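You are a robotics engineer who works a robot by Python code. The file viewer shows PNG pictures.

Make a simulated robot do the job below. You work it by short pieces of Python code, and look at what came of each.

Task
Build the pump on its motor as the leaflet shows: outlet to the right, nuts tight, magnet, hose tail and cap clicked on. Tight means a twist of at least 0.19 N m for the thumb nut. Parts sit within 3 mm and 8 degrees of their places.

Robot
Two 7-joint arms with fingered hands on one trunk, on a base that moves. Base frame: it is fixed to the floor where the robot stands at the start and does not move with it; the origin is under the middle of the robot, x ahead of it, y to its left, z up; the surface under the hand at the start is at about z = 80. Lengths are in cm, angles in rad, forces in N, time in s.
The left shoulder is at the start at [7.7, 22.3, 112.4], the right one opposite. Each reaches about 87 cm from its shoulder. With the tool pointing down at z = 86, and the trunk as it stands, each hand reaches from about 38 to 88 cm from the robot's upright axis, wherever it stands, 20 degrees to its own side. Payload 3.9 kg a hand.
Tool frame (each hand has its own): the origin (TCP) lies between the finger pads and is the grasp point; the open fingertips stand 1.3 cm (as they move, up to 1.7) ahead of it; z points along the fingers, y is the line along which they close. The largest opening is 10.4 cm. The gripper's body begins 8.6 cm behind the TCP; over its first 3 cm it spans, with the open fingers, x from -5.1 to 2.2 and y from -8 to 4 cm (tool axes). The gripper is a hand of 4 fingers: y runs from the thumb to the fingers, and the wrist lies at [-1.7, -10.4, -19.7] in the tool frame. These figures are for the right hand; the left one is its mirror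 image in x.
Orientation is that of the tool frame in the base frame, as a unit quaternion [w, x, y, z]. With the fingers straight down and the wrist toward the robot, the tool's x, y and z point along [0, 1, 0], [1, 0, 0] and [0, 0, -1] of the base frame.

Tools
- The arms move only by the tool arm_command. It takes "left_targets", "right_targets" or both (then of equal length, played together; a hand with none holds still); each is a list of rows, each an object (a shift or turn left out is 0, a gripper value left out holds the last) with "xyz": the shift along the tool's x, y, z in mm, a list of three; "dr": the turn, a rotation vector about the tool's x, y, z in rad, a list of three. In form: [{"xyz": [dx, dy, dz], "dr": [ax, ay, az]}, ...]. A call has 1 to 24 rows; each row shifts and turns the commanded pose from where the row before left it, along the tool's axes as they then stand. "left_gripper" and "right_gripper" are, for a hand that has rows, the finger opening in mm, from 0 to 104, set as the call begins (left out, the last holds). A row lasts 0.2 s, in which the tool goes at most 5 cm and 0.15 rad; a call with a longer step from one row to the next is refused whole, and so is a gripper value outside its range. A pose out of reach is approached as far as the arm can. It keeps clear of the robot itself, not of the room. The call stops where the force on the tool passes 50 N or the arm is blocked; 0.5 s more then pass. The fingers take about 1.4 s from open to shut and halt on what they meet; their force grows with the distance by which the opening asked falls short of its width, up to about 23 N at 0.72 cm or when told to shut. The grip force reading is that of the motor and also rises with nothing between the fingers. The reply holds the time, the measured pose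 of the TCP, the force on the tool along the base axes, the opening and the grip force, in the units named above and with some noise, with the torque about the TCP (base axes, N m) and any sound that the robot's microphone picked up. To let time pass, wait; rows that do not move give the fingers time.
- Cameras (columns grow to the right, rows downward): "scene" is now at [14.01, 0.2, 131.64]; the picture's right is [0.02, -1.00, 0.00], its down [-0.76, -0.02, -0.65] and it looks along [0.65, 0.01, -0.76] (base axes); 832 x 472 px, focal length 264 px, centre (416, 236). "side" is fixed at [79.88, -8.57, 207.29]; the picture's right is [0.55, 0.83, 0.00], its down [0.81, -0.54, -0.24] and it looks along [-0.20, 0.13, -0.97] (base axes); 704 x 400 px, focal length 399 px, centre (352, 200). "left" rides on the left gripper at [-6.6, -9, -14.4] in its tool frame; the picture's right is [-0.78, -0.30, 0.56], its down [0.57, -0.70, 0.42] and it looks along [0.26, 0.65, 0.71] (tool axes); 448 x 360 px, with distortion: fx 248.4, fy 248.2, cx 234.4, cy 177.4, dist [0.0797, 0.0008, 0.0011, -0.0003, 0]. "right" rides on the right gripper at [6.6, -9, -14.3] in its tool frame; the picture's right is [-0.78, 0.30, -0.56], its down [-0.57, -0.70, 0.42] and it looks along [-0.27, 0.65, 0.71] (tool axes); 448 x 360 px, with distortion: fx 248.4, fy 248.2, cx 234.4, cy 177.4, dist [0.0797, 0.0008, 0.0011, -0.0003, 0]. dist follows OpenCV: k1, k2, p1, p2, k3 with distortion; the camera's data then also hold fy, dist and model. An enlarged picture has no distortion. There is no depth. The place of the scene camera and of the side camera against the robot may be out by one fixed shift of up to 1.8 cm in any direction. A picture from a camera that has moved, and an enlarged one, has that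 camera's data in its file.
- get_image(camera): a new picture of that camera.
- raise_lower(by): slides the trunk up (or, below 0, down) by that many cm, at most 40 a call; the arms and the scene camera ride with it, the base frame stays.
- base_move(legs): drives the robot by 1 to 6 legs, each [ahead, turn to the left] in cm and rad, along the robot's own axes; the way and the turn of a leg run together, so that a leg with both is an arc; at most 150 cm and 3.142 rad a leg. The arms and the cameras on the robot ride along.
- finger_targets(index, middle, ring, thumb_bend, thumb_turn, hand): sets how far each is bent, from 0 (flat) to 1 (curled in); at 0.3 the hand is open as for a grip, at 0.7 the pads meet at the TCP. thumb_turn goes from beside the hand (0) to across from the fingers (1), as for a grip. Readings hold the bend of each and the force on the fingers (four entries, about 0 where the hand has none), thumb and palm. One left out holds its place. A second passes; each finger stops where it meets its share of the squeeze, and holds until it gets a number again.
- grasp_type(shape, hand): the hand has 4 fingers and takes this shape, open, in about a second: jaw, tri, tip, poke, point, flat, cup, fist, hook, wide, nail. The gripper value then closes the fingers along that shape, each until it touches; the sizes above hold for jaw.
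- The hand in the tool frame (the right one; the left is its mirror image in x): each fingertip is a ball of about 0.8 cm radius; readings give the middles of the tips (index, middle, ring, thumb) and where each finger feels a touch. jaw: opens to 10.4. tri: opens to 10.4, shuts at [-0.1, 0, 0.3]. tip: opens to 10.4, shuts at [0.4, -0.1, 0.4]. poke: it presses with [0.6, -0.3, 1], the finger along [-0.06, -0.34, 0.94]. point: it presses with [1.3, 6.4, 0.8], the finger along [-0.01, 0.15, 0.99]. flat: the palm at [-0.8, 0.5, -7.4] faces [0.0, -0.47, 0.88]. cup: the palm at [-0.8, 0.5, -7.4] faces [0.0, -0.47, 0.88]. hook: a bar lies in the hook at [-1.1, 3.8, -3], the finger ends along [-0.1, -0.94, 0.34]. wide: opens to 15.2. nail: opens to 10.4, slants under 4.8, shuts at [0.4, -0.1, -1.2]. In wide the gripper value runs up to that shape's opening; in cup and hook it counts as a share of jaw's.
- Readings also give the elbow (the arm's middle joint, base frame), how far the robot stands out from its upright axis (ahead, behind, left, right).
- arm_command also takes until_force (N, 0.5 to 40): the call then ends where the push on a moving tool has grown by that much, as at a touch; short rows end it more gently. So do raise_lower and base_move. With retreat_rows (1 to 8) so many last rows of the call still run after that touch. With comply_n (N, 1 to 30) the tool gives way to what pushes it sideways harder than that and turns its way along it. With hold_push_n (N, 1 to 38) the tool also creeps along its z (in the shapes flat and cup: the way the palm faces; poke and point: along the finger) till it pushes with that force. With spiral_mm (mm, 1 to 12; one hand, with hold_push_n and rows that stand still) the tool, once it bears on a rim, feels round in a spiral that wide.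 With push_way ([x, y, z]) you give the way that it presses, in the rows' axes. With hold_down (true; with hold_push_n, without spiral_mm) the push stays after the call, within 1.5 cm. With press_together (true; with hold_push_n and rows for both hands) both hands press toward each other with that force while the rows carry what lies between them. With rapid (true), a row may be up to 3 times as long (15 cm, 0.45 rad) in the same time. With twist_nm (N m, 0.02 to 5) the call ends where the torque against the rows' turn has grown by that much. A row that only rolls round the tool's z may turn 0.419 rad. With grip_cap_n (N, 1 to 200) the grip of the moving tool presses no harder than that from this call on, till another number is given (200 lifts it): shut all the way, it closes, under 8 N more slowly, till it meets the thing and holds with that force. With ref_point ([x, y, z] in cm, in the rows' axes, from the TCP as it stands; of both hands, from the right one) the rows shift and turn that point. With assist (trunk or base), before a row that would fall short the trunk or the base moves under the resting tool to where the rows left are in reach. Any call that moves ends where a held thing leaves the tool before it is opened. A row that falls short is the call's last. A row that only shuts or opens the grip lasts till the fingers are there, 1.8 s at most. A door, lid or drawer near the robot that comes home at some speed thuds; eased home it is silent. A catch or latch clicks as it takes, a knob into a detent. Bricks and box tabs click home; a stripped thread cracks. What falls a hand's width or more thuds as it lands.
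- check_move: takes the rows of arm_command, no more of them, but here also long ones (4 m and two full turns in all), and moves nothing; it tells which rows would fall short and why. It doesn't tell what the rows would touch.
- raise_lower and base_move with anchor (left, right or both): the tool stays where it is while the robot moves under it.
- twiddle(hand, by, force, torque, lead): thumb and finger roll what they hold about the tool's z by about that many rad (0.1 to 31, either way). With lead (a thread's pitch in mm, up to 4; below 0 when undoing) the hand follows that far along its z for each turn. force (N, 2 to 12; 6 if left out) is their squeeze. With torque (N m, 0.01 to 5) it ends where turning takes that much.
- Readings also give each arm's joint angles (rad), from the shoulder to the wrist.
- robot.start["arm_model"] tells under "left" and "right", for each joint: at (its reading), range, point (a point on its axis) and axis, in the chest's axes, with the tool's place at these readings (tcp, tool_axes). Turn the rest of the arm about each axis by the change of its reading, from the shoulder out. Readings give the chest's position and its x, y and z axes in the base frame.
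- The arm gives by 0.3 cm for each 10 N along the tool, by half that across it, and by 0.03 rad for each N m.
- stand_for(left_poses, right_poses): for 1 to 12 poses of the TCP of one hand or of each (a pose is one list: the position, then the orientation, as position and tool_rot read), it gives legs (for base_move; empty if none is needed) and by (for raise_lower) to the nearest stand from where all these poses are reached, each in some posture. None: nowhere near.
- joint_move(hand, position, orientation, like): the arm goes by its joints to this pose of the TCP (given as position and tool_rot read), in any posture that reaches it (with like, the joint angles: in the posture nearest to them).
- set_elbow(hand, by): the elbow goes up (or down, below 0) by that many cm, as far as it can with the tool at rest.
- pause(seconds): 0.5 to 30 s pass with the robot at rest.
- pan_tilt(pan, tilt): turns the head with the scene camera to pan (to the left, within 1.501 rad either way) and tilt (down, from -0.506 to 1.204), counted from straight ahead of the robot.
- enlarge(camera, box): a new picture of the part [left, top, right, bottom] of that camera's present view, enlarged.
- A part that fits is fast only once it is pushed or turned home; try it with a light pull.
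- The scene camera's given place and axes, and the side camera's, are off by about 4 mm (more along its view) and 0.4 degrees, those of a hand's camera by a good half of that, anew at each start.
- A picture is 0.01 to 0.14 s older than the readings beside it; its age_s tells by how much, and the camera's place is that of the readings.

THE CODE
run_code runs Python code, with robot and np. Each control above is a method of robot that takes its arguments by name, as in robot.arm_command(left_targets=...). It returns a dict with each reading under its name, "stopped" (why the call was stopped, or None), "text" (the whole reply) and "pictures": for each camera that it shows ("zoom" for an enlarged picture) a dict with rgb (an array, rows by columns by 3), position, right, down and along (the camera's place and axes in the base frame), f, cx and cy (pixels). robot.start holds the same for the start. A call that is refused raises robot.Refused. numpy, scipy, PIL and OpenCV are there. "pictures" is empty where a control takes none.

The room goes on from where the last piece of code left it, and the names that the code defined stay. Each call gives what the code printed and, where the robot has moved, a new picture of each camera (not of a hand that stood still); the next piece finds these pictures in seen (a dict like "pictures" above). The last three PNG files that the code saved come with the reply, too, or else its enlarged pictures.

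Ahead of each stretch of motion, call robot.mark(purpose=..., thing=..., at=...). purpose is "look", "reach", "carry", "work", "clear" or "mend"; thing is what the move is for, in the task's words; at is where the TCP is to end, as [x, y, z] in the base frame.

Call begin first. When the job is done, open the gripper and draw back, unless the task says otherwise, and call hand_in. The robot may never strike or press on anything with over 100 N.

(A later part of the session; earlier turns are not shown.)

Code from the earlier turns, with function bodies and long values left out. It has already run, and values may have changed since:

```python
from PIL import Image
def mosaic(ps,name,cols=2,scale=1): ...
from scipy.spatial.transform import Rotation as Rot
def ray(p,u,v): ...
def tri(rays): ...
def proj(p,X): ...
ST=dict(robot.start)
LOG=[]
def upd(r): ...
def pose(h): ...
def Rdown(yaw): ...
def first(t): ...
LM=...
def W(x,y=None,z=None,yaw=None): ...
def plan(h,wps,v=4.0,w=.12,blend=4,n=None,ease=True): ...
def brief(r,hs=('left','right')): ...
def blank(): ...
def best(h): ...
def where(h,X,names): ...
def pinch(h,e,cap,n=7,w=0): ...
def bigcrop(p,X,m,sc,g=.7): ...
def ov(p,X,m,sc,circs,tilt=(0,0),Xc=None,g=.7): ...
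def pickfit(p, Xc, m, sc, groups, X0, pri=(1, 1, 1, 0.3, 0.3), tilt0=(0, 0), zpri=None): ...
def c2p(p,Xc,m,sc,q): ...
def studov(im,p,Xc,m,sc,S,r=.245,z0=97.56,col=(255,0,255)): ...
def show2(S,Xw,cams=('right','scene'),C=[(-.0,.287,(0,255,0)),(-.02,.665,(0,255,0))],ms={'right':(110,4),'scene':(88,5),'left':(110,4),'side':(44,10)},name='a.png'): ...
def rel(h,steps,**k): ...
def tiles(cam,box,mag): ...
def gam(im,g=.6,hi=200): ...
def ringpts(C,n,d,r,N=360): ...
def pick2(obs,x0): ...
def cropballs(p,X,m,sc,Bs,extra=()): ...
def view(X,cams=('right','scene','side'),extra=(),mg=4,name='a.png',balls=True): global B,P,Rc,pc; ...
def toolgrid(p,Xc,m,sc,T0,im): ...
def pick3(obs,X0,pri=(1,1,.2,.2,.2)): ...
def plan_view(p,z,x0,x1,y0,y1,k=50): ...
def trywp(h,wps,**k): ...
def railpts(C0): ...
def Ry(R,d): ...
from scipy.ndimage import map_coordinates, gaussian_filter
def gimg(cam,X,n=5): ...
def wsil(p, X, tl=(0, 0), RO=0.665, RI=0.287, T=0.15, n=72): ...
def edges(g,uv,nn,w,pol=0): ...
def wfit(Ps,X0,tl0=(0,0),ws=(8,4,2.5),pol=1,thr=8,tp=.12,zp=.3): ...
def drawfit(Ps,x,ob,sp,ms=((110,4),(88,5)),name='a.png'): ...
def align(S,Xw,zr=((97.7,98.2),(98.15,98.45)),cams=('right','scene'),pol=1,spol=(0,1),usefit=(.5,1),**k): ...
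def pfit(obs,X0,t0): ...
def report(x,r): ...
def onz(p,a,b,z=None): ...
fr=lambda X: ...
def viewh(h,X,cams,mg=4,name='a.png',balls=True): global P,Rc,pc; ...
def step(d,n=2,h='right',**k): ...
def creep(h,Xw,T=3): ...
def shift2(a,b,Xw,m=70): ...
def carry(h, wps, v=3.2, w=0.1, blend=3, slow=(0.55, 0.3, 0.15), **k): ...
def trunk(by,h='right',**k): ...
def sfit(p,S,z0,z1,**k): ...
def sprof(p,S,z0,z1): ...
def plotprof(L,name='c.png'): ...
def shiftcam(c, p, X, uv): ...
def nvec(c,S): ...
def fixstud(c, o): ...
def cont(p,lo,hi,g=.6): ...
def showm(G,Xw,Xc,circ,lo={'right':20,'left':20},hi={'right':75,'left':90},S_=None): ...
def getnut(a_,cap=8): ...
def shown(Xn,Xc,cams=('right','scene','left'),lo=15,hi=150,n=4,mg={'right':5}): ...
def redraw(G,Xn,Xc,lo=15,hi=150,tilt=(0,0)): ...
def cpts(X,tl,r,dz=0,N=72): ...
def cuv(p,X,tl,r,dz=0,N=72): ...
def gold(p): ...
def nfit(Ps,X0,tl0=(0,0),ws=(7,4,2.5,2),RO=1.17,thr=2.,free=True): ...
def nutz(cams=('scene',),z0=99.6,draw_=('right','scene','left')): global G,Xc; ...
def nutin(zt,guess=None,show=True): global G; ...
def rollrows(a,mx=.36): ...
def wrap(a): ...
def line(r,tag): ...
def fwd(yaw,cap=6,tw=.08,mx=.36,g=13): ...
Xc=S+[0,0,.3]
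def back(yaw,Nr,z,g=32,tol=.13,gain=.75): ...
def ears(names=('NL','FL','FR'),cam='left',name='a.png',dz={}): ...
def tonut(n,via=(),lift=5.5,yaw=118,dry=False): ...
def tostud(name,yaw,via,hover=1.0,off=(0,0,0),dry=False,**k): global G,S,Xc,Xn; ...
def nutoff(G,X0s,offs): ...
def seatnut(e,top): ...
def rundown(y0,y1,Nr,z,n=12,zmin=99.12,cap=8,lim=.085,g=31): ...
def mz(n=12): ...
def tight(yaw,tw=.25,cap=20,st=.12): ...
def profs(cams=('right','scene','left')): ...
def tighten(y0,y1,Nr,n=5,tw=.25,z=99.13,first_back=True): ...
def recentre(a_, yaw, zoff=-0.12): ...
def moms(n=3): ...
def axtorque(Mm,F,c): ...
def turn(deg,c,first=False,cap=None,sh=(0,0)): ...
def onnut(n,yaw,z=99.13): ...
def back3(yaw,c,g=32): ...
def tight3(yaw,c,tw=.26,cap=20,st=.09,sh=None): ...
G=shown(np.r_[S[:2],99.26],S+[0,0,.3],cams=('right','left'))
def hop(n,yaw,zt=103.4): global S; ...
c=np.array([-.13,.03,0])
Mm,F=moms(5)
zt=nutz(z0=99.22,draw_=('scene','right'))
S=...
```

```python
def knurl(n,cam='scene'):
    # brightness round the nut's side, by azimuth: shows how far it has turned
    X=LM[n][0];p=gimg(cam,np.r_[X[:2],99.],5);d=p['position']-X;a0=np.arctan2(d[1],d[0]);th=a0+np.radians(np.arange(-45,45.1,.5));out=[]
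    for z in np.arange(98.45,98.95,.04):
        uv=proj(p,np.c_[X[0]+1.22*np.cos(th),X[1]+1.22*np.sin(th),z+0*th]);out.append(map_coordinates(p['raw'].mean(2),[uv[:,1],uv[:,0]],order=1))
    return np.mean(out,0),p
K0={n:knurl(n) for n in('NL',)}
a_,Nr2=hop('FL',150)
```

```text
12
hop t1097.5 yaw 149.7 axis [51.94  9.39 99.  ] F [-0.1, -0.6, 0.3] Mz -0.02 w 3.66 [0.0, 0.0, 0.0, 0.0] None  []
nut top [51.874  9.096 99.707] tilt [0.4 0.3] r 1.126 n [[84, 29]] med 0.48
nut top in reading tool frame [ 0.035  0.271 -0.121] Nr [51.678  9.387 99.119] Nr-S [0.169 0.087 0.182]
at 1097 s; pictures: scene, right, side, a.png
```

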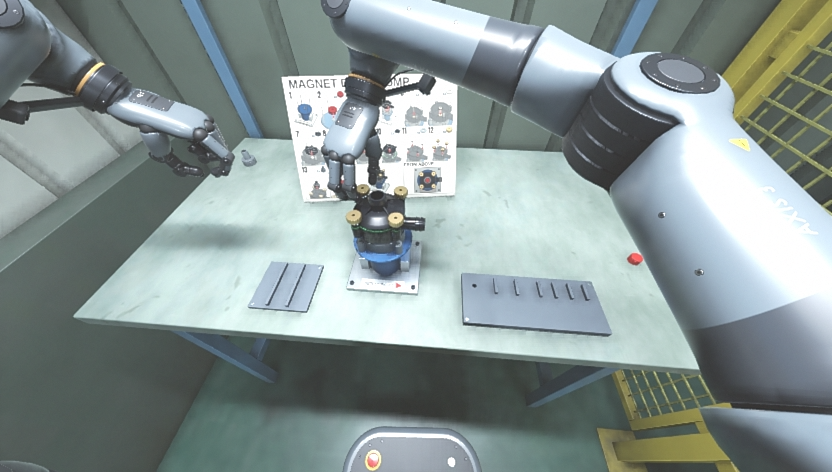

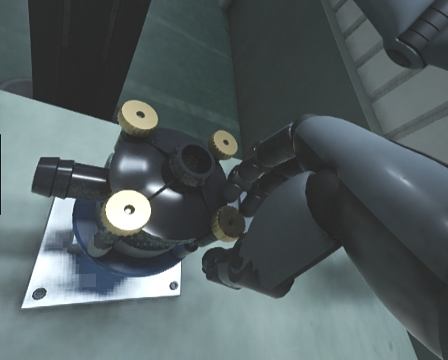

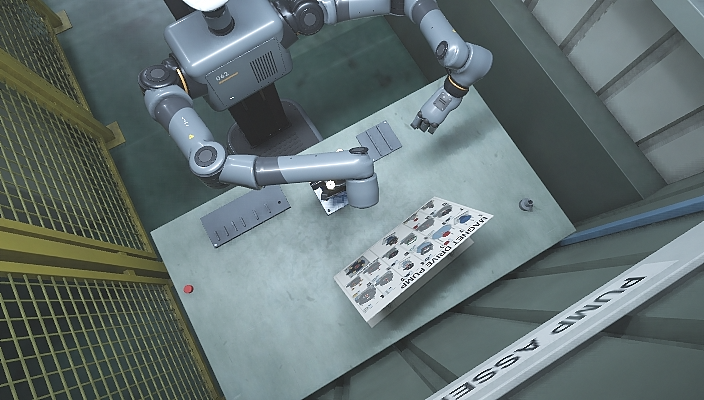

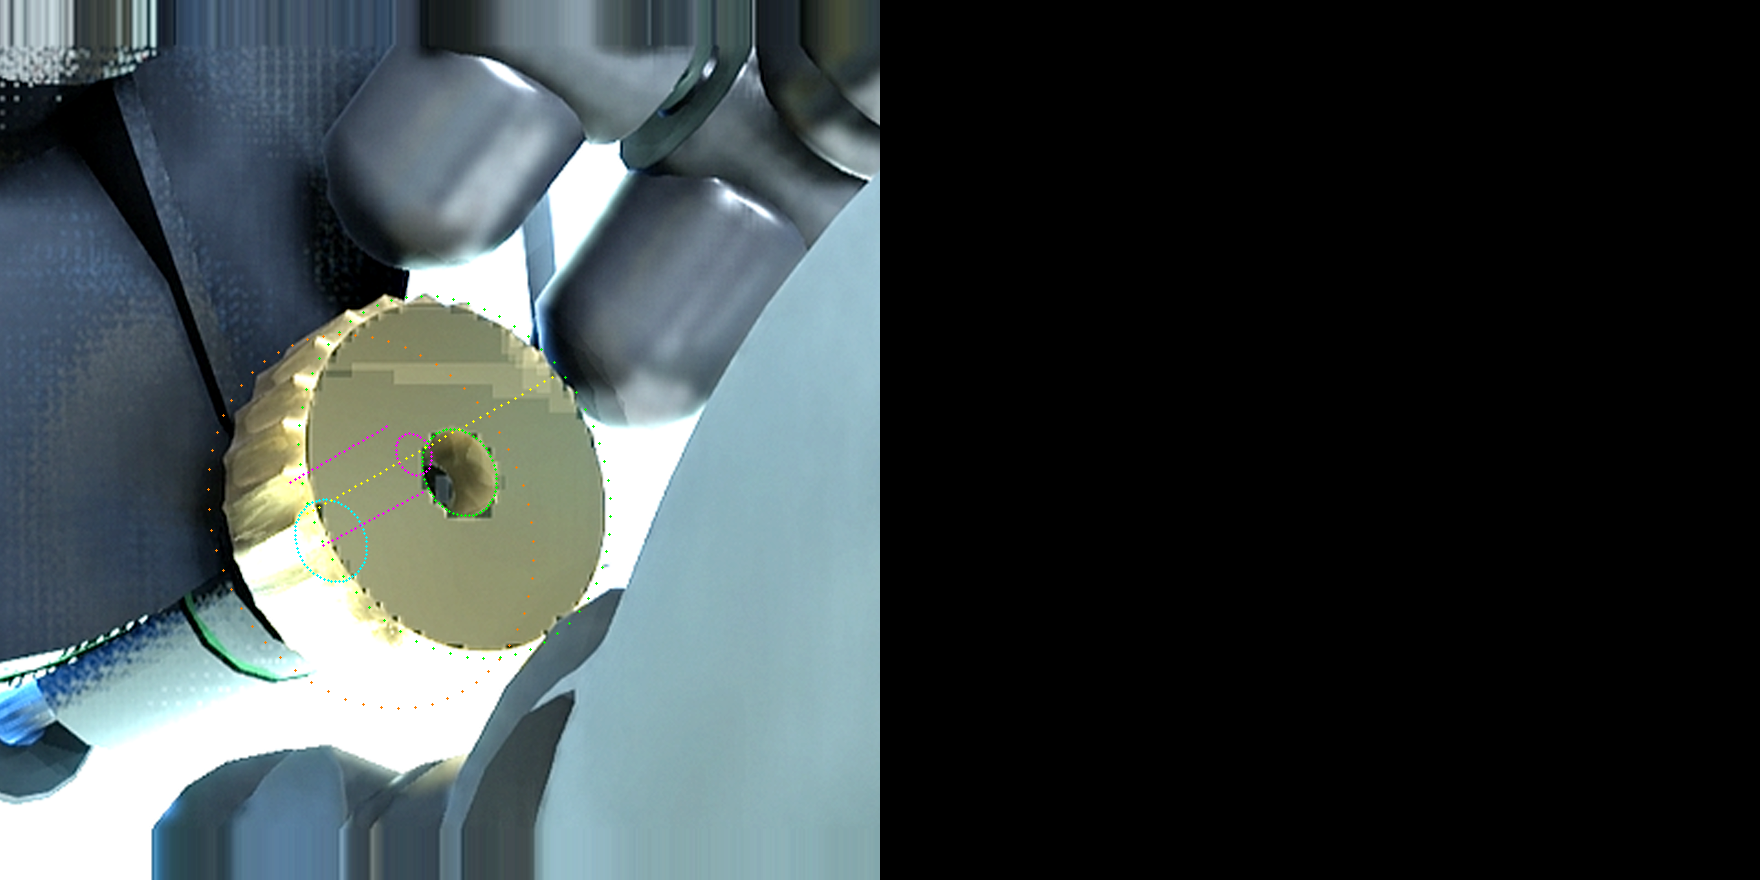

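```python
k0,pk0=knurl('FL','left')
robot.mark(purpose='work',thing='thumb nut',at=[float(a) for a in pose('right')[0]])
c=np.array([-.04,.1,0]);r=tight3(98,c,sh=(.07,.16,0),st=.06,tw=.25)
k1,pk1=knurl('FL','left')
X=np.r_[LM['FL'][0][:2],98.9]
mosaic([ov(cont(p,15,170),X,100,4,[],g=1) for p in(pk0,pk1)],'a.png',2)
```

```text
tight t1102.2 yaw 117.3 axis [51.63  9.23 98.89] F [-1.3, -1.8, 0.3] Mz 0.22 w 1.79 [12.0, 9.4, 0.1, 17.6] [[0.5, 1.16, 0.34], [-0.95, 1.13, 0.25], None, [-0.05, -0.92, 0.13]] stopped in row 14 (right hand): the torque grew by the amount asked; the commanded pose is []
    stopped in row 14 (right hand): the torque grew by the amount asked; the commanded pose is now the measured one [0.03, 0.02, 0.22] F tool [ 2.  -1.  -0.3] [[0.79, 1.62, 0.33], [-1.19, 1.66, 0.22], [-3.0, -0.5, -6.45], [0.01, -1.6, 0.26]]
at 1102 s; pictures: scene, right, side, a.png
```

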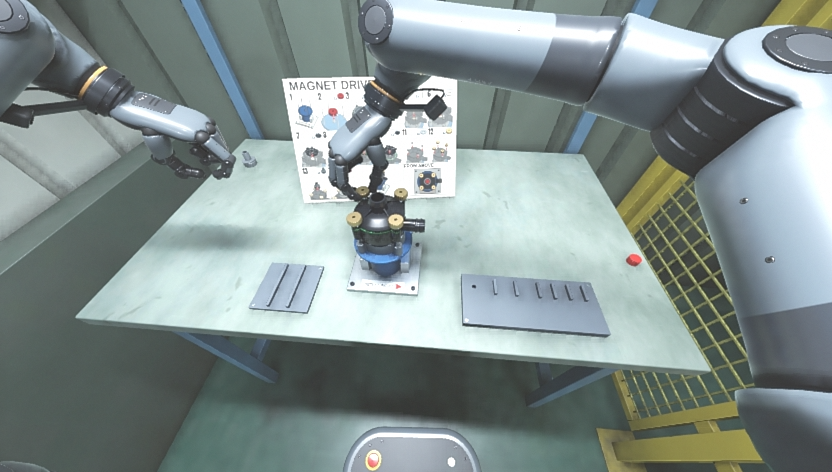

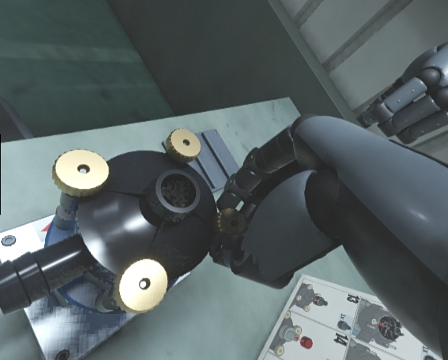

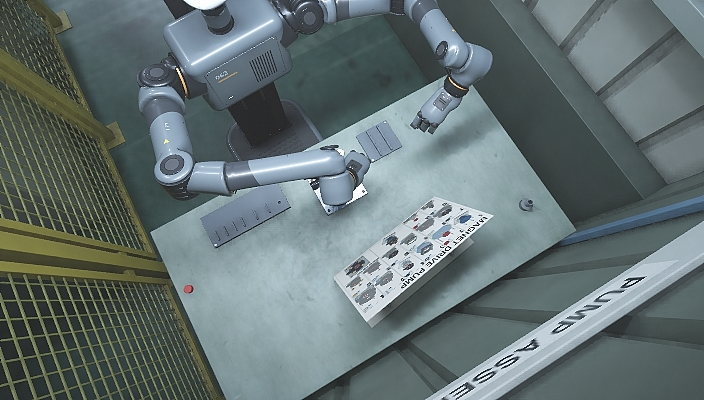

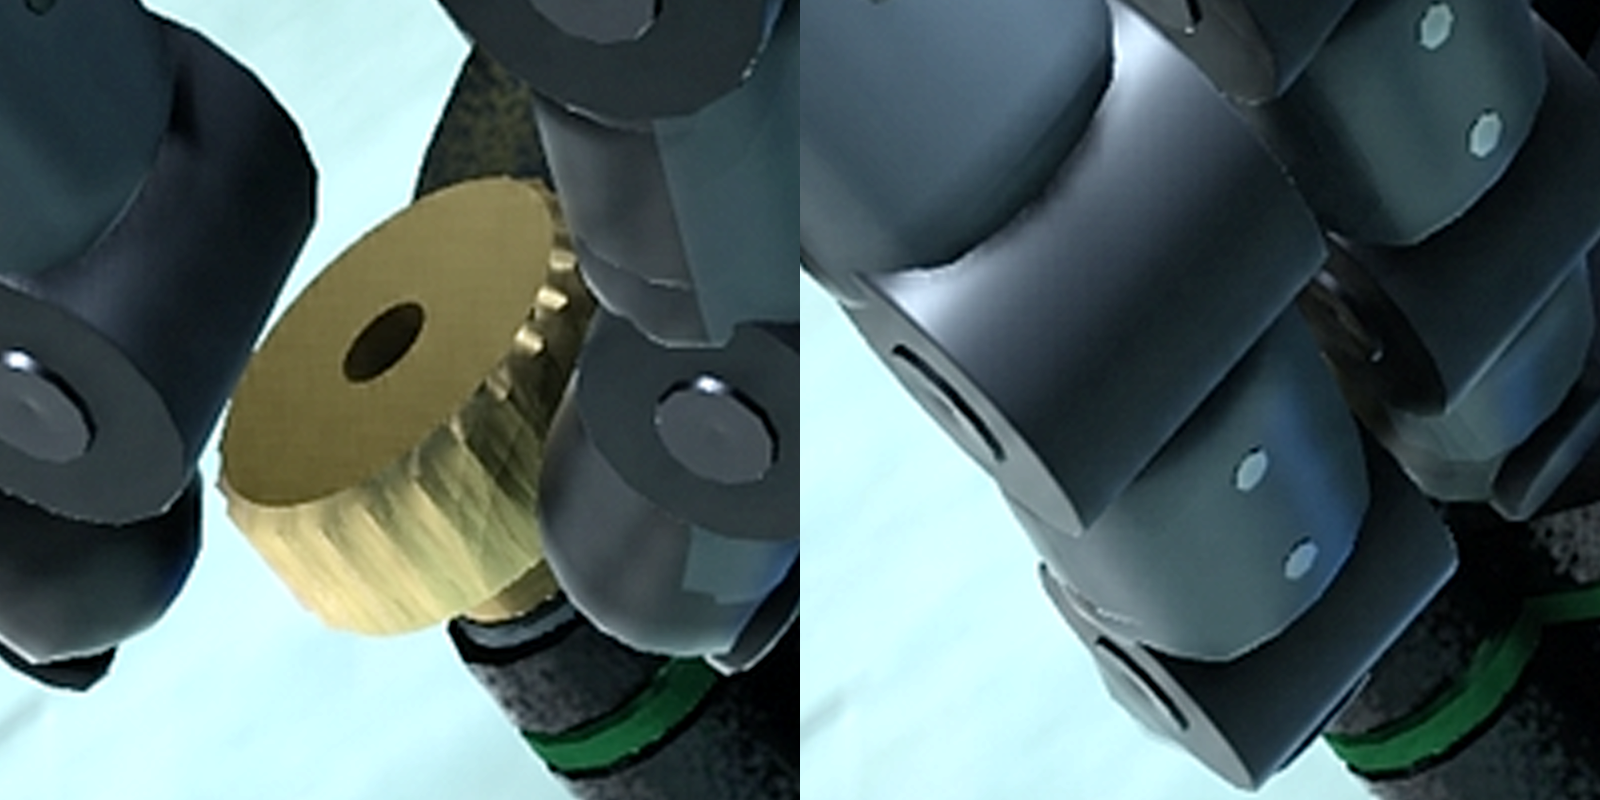

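```python
p0,R0=pose('right')
robot.mark(purpose='clear',thing='thumb nut',at=[float(a) for a in p0+[0,0,5]])
rows=[{'xyz':[0,0,0]}]+plan('right',[W(p0+[0,0,5.],Rdown(112))],2.5,.14,1)
r=upd(robot.arm_command(right_targets=rows,right_gripper=35.));line(r,'lift')
k1,pk1=knurl('FL','left')
mosaic([ov(cont(p,15,170),X,100,4,[],g=1) for p in(pk0,pk1)],'a.png',2)
```

```text
lift t1104.4 yaw 111.8 axis [ 51.79   9.4  104.06] F [-0.4, -0.8, -0.3] Mz -0.03 w 3.7 [0.0, 0.1, 0.1, 0.0] None  []
at 1104 s; pictures: scene, right, side, a.png
```

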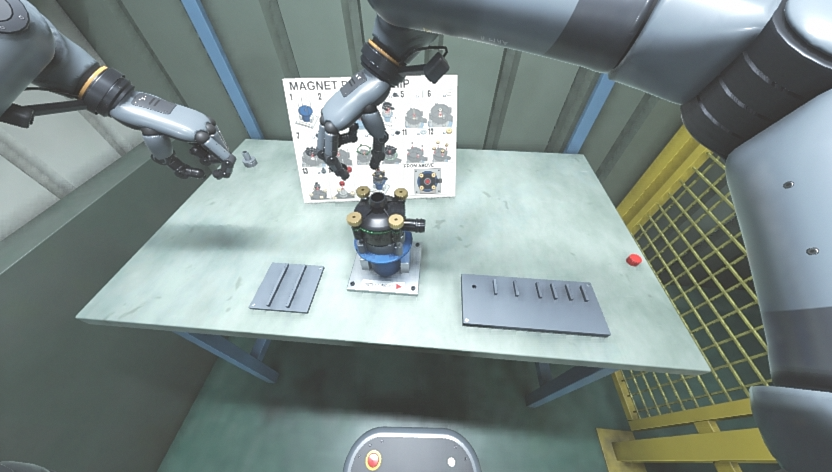

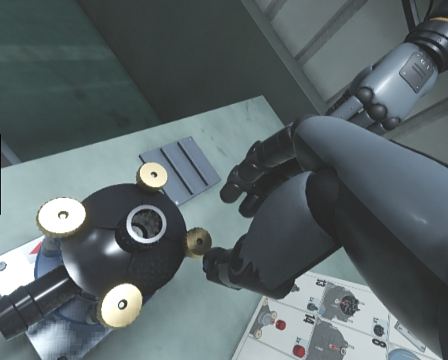

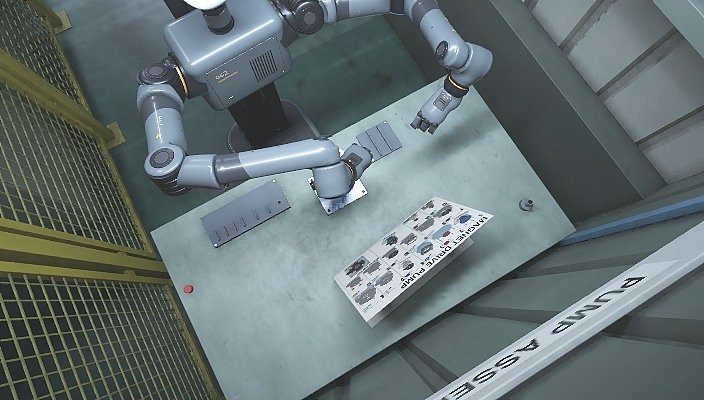

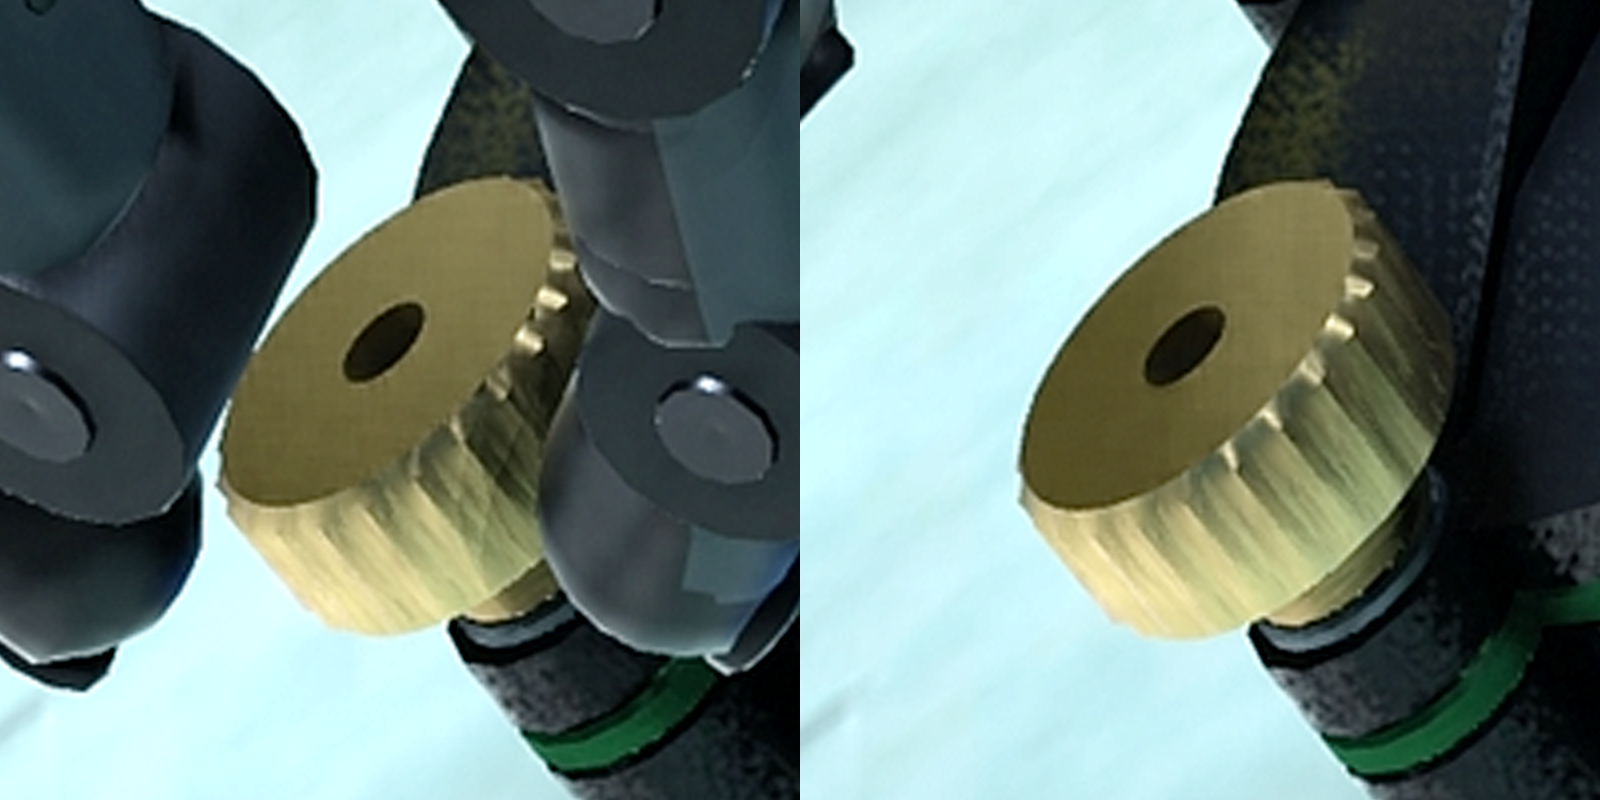

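```python
XT=LM['tail'][0];XCp=np.array([50.2,-50.1,81.6])
ims=[]
for c,X,m in(('scene',XT-[0,0,2],90),('side',XT-[0,0,2],90),('scene',XCp-[0,0,.7],90),('side',XCp-[0,0,.7],90)):
    p=gimg(c,X,6);ims.append(ov(cont(p,5,230,.8),X,m,2.6,[],g=1))
mosaic(ims,'a.png',4)
z=robot.enlarge(camera='scene',box=[300,170,380,210])['pictures']['zoom'];Image.fromarray(z['rgb']).resize((z['rgb'].shape[1]*2,z['rgb'].shape[0]*2),Image.LANCZOS).save('b.png')
z=robot.enlarge(camera='side',box=[335,240,435,320])['pictures']['zoom'];Image.fromarray(z['rgb']).resize((z['rgb'].shape[1]*2,z['rgb'].shape[0]*2),Image.LANCZOS).save('c.png')
```

```text
at 1104 s; pictures: a.png, b.png, c.png
```

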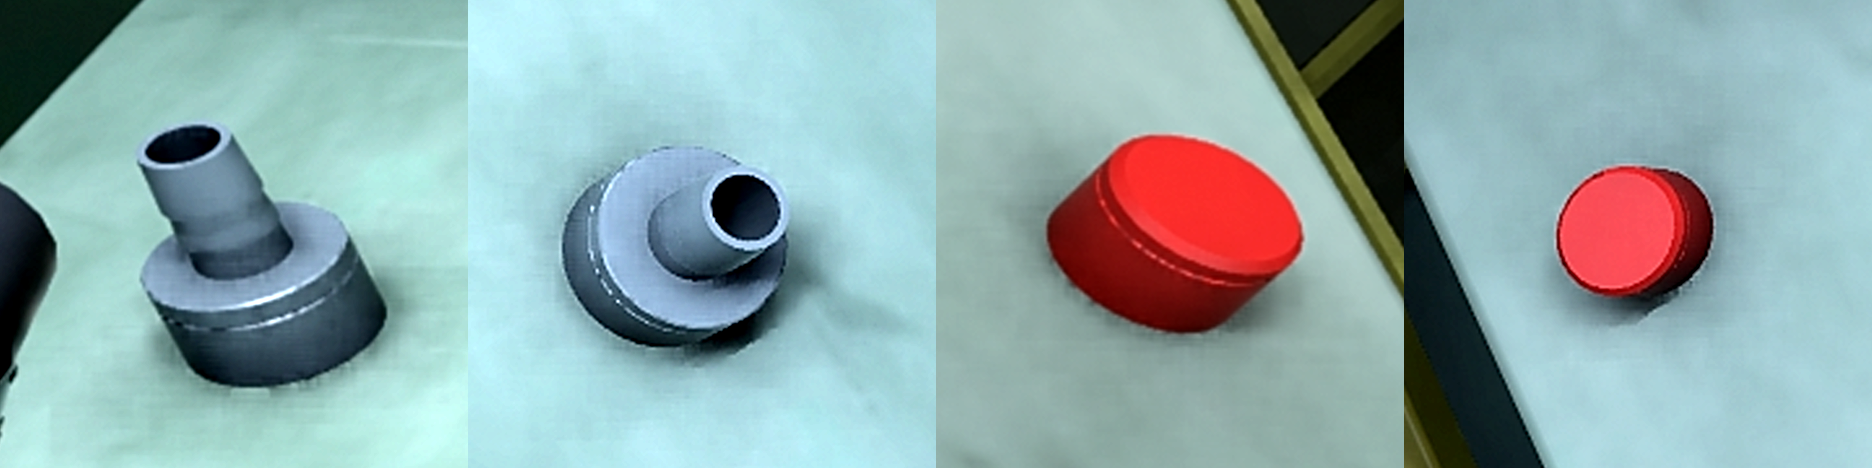

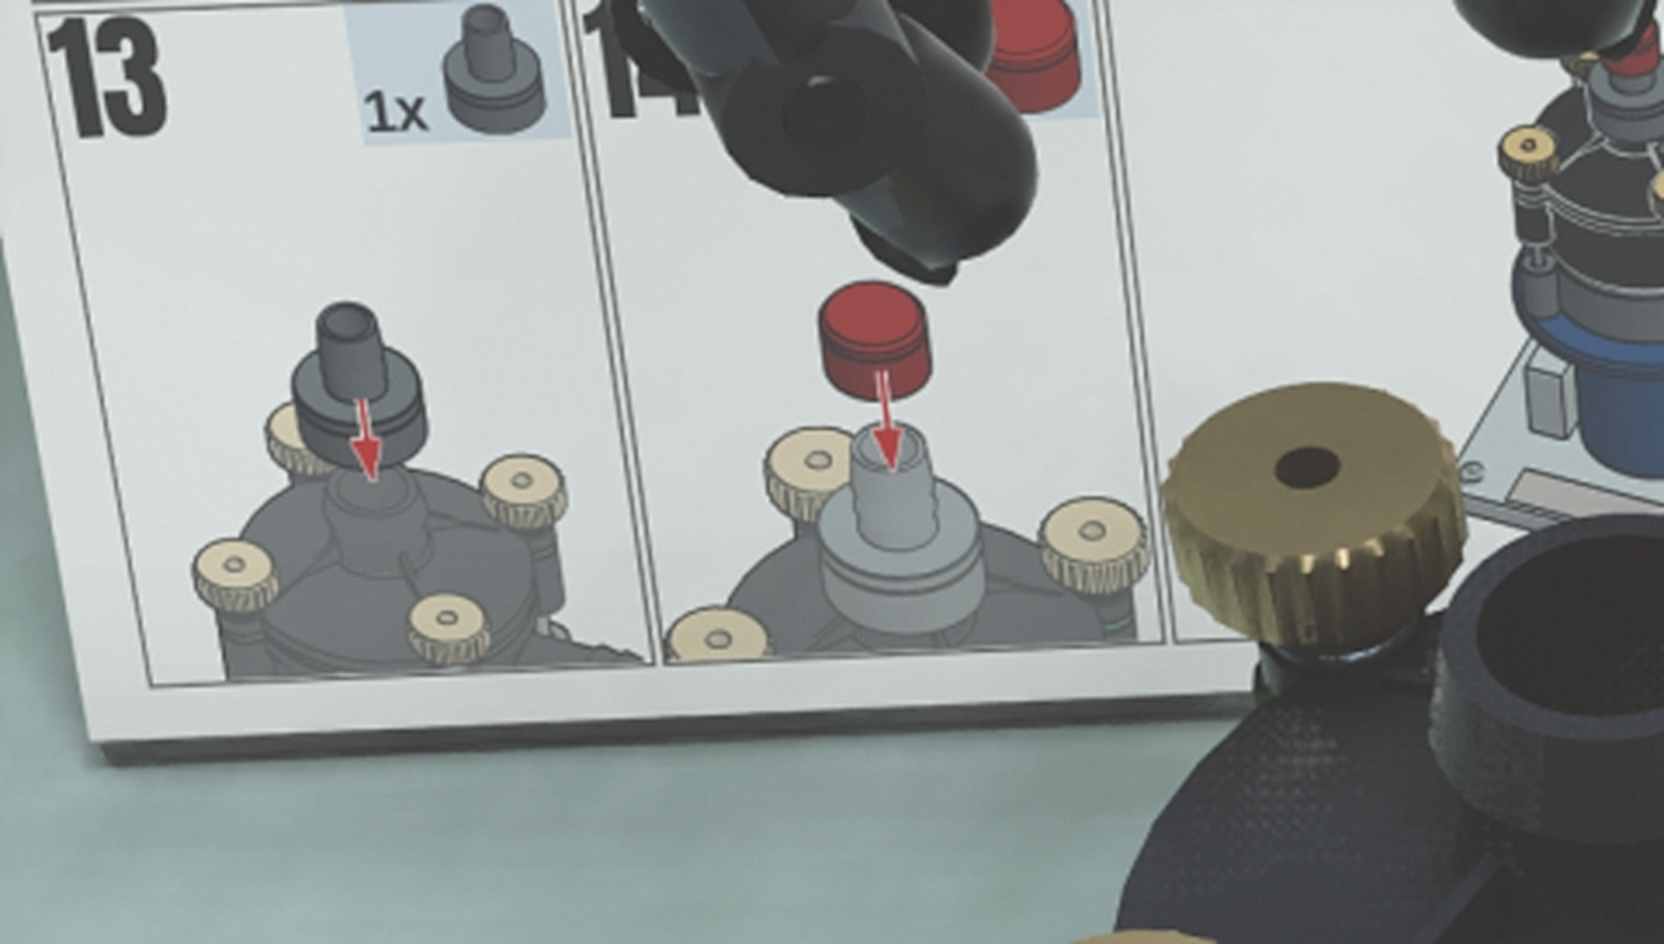

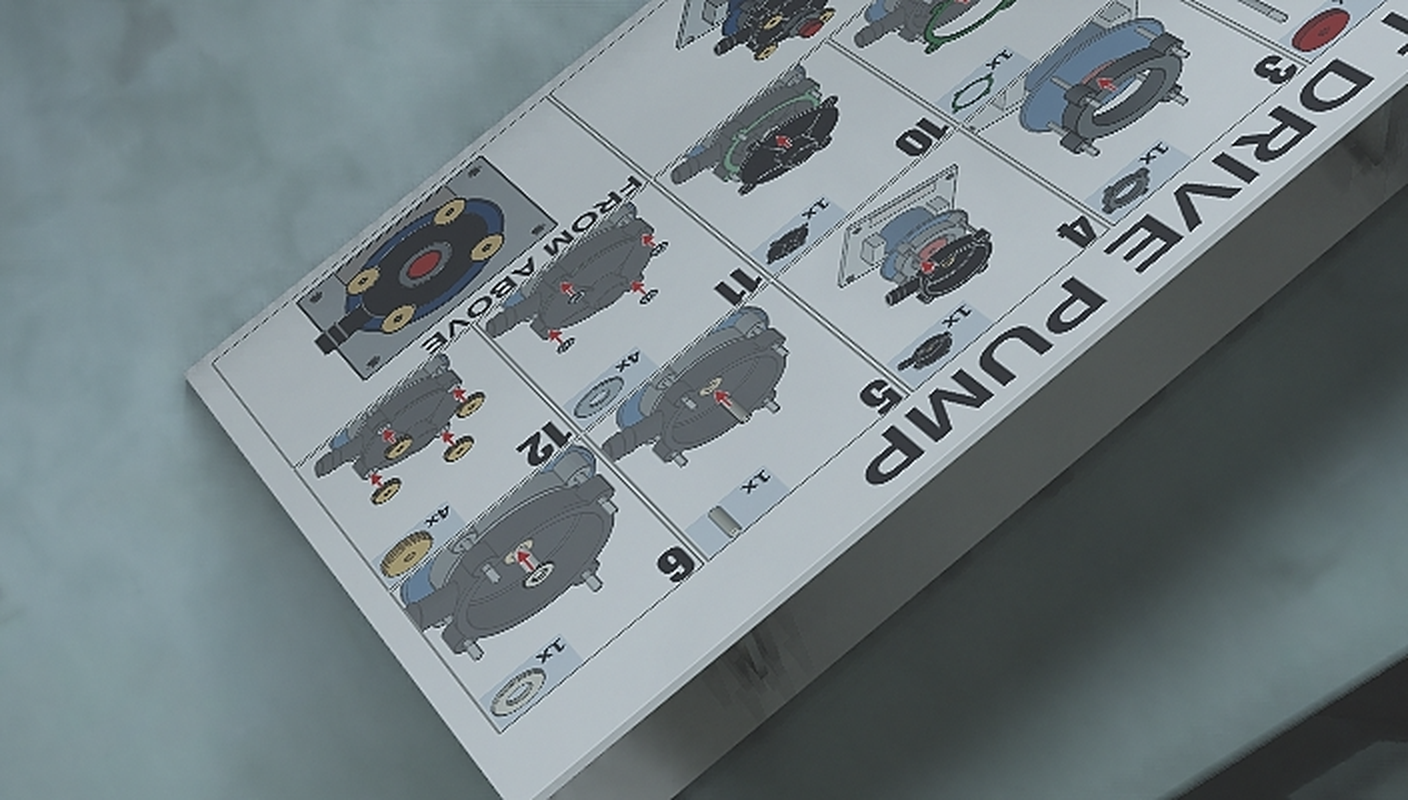

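```python
GT={c:gimg(c,XT-[0,0,2],6) for c in('scene','side')};GC={c:gimg(c,XCp-[0,0,.7],6) for c in('scene','side')}
def pick2(Gs,Xc_,m,sc,uvs):
    Y,e=tri([ray(Gs[c],*c2p(Gs[c],Xc_,m,sc,uv)) for c,uv in uvs.items()]);return Y,np.round(e,3)
print('tail top',pick2(GT,XT-[0,0,2],90,2.6,{'scene':(184,145),'side':(746-468,207)}))
Yc,e=pick2(GC,XCp-[0,0,.7],90,2.6,{'scene':(1209-936,201),'side':(1617-1404,231)});print('cap top',Yc,e)
TC=[(0,.72,(0,255,0)),(0,.9,(0,255,0)),(-2.4,1.95,(255,128,0)),(-2.4,1.0,(255,0,255)),(-4.39,1.95,(255,255,0))]
ims=[ov(cont(GT[c],5,230,.8),XT,60,7,TC,Xc=XT-[0,0,2.3],g=1) for c in GT];mosaic(ims,'a.png',2)
CCp=[(0,1.2,(0,255,0)),(-.15,1.35,(255,255,0)),(80.04-Yc[2],1.35,(0,255,255))]
ims=[ov(cont(GC[c],5,230,.8),Yc,60,7,CCp,Xc=Yc-[0,0,.8],g=1) for c in GC];mosaic(ims,'b.png',2)
```

```text
tail top (array([86.593, 53.607, 84.486]), array([0.03, 0.03]))
cap top [ 50.148 -50.111  81.786] [0.025 0.025]
at 1104 s; pictures: a.png, b.png
```

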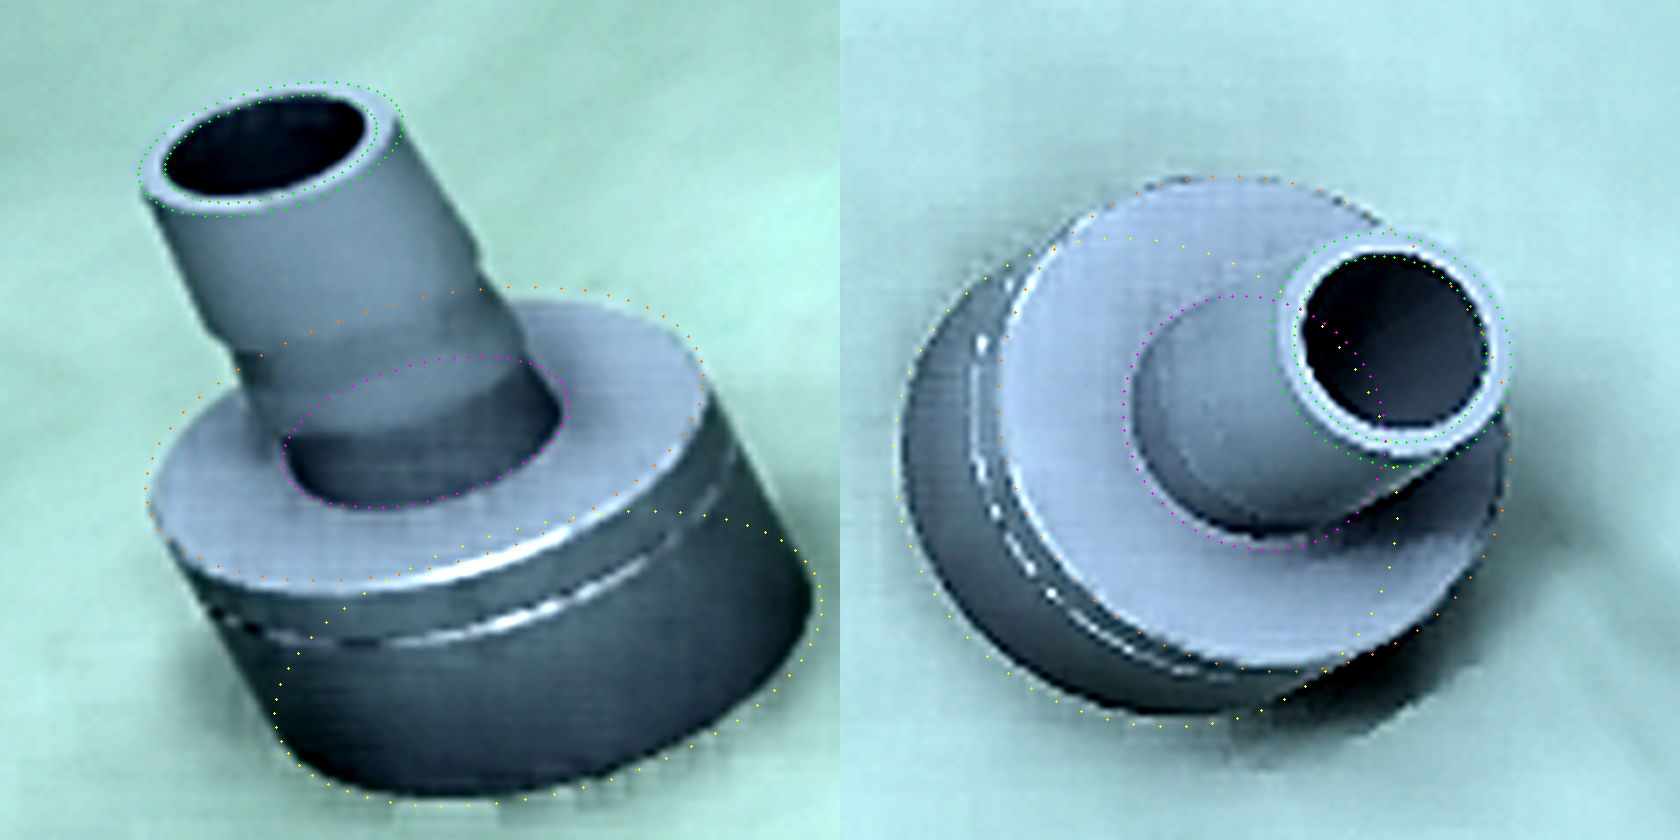

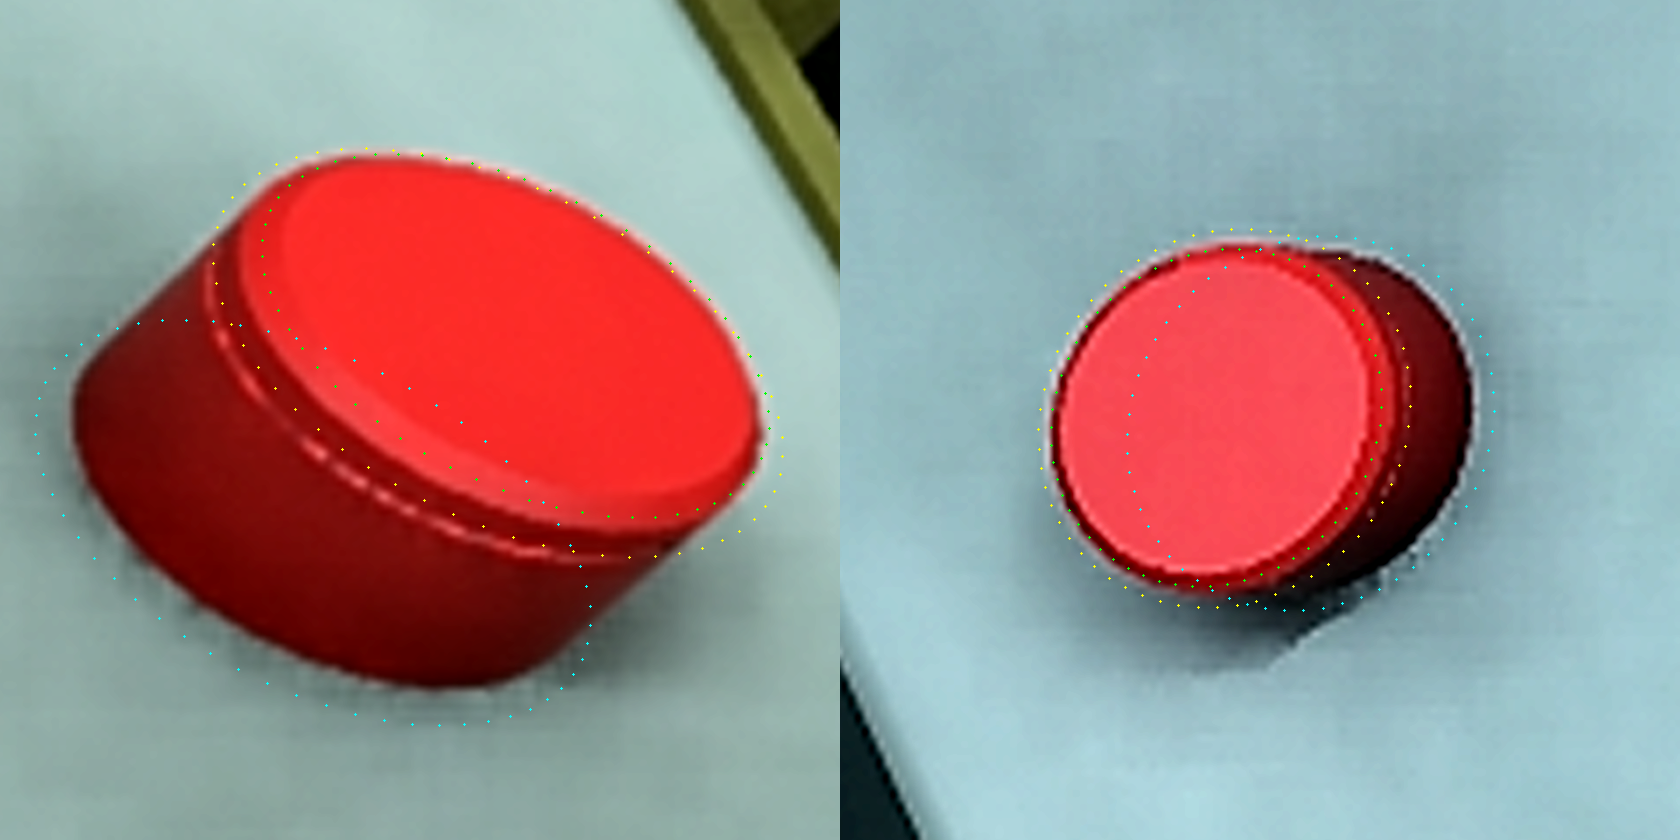

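```python
def P7(p,R):
    q=Rot.from_matrix(R).as_quat();return [float(a) for a in p]+[float(q[3]),float(q[0]),float(q[1]),float(q[2])]
XT=np.array([86.62,53.6,84.45]);XCp=np.array([50.15,-50.11,81.76])
for yl in(0,20,35):
  for ym in(-60,-85,-100):
    r=robot.stand_for(left_poses=[P7([86.6,53.6,83.2],Rdown(yl)),P7([86.6,53.6,89],Rdown(yl)),P7([47.9,6.1,102.3],Rdown(ym)),P7([47.9,6.1,107],Rdown(ym))],right_poses=[P7([50.15,-50.1,81.4],Rdown(60)),P7([47.9,6.1,103.5],Rdown(95))])
    print(yl,ym,r['text'][:200].replace('\n',' | '))
print([l for l in LOG[-1]['text'].split('\n') if 'stands out' in l or 'robot x' in l or 'trunk travel' in l]);brief(LOG[-1])
blank()
```

```text
0 -60 legs: [[0.0, 0.321], [23.72, 0.0], [0.0, -0.583]] | by: -10.0
0 -85 legs: [[0.0, 0.321], [23.72, 0.0], [0.0, -0.321]] | by: 0.0
0 -100 legs: [[0.0, 0.321], [23.72, 0.0], [0.0, -0.583]] | by: 0.0
20 -60 legs: [[0.0, 0.321], [23.72, 0.0], [0.0, -0.321]] | by: -10.0
20 -85 legs: [[0.0, 0.321], [23.72, 0.0], [0.0, -0.321]] | by: 0.0
20 -100 legs: [[0.0, 0.321], [23.72, 0.0], [0.0, -0.321]] | by: 0.0
35 -60 legs: [[0.0, 0.321], [23.72, 0.0], [0.0, -0.321]] | by: -10.0
35 -85 legs: [[0.0, 0.321], [23.72, 0.0], [0.0, -0.321]] | by: 0.0
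35 -100 legs: [[0.0, 0.321], [23.72, 0.0], [0.0, -0.321]] | by: 0.0
['trunk travel left (down, up): [-56.2, 37.8]', 'robot x, y, heading: [-0.05, 0.05, -0.001]', 'stands out: [62.5, 23.5, 56.6, 34.1]']
t 1104.4 stopped None ["right joints allow a turn about the tool's z of: [2.618, -1.047]"] chest [-0.11, 0.01, 110.9]
left [ 51.23  34.85 101.63] yaw -75.52 z-ax [ 0.008 -0.001] F [-0.4, 0.2, -0.3] M [0.02, 0.01, -0.01] w 1.57 gf 0.0 [0.1, 0.0, 0.1, 0.0, 0.1, 0.0]
   tips [[-0.9, 1.45, -1.16], [1.03, -0.29, -4.61], [3.02, -0.73, -5.38], [0.02, -1.7, -1.3]] bend [0.73, 0.93, 0.95, 0.5, 1.0] q [0.52, 1.4, -0.06, 1.76, 2.03, -1.6, -0.81] []
right [ 51.72   9.32 104.06] yaw 111.79 z-ax [-0.002  0.002] F [-0.4, -0.8, -0.3] M [-0.01, 0.0, -0.03] w 3.7 gf 0.0 [0.0, 0.1, 0.1, 0.0, 0.0, 0.0]
   tips [[0.9, 2.55, 0.39], [-1.05, 2.56, 0.37], [-3.0, -0.72, -5.38], [-0.04, -2.58, 0.23]] bend [0.57, 0.57, 0.95, 0.54, 1.0] q [1.81, 0.7, -1.33, 1.46, 2.38, -1.2, -0.87] []
at 1104 s; pictures: scene, side, z.png
```

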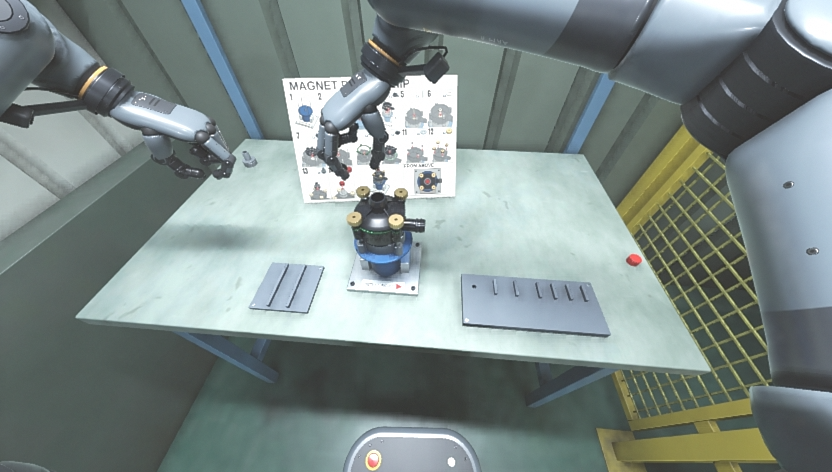

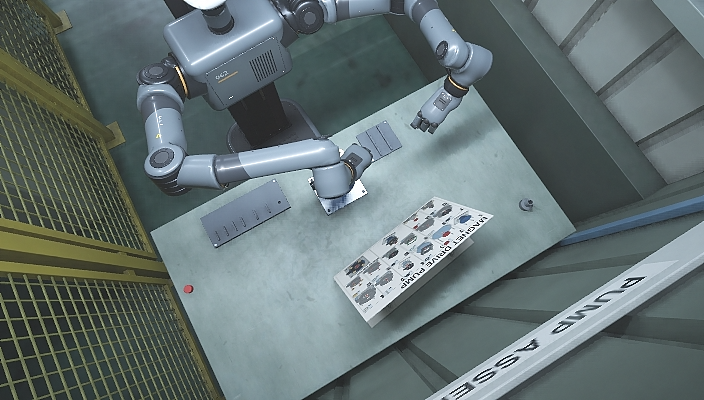

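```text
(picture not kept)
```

```python
def longrows(h,wps):
    p,R=pose(h);rows=[]
    for a,b in wps:
        rows.append({'xyz':[float(x) for x in R.T@(a-p)*10],'dr':[float(x) for x in Rot.from_matrix(R.T@b).as_rotvec()]});p,R=a,b
    return rows
for d in(14,16,18):
  D=np.array([d,0,0.])
  for yl in(0,20,35):
    wps=[W(np.array([66,46,100.]),Rdown(-25)),W(np.array([86.6,53.6,90])-D,Rdown(yl)),W(np.array([86.6,53.6,83.])-D,Rdown(yl)),W(np.array([86.6,53.6,90])-D,Rdown(yl)),W(np.array([62,40,106.])-D,Rdown(-45)),W(np.array([47.9,6.1,108])-D,Rdown(-90)),W(np.array([47.9,6.1,101.8])-D,Rdown(-90))]
    t=robot.check_move(left_targets=longrows('left',wps))['text'];print(d,yl,first(t)[:330])
  for yr in(85,100,115):
    wps=[W(np.array([50,-30,104.]),Rdown(95)),W(np.array([50.15,-50.1,88])-D,Rdown(yr)),W(np.array([50.15,-50.1,81.4])-D,Rdown(yr)),W(np.array([50.15,-40,100.])-D,Rdown(yr)),W(np.array([47.9,6.1,109])-D,Rdown(yr)),W(np.array([47.9,6.1,103.])-D,Rdown(yr))]
    t=robot.check_move(right_targets=longrows('right',wps))['text'];print(d,'R',yr,first(t)[:330])
blank()
```

```text
14 0 every row is in reach
14 20 every row is in reach
14 35 every row is in reach
14 R 85 every row is in reach
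14 R 100 every row is in reach
14 R 115 every row is in reach
16 0 every row is in reach
16 20 every row is in reach
16 35 every row is in reach
16 R 85 right hand would fall short: row 6 (row 6: joint 2 at its end (1 is at the shoulder); short by 4.1 cm and 0.0 rad; another posture of the arm reaches the last pose; with assist the robot looks for a place from which the rows are in reach)
16 R 100 every row is in reach
16 R 115 every row is in reach
18 0 every row is in reach
18 20 left hand would fall short: row 7 (row 7: joint 4, 5 at its end (1 is at the shoulder); short by 0.7 cm and 0.0 rad; another posture of the arm reaches the last pose; with assist the robot looks for a place from which the rows are in reach)
18 35 left hand would fall short: row 7 (row 7: joint 4, 5 at its end (1 is at the shoulder); short by 1.0 cm and 0.0 rad; another posture of the arm reaches the last pose; with assist the robot looks for a place from which the rows are in reach)
18 R 85 every row is in reach
18 R 100 right hand would fall short: row 5, 6 (row 5: joint 2 at its end (1 is at the shoulder); short by 1.1 cm and 0.0 rad; another posture of the arm reaches the last pose; with assist the robot looks for a place from which the rows are in reach)
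18 R 115 every row is in reach
at 1104 s; pictures: scene, side, z.png
```

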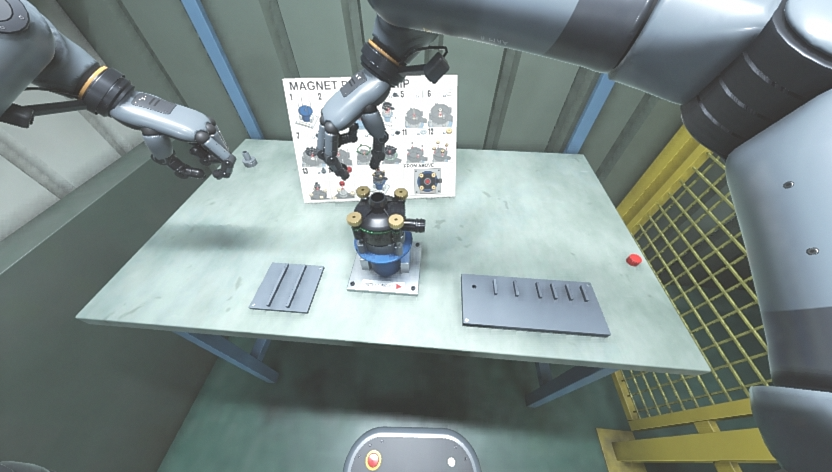

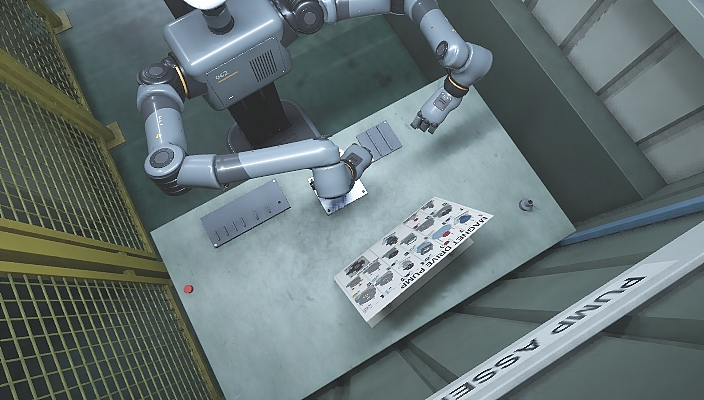

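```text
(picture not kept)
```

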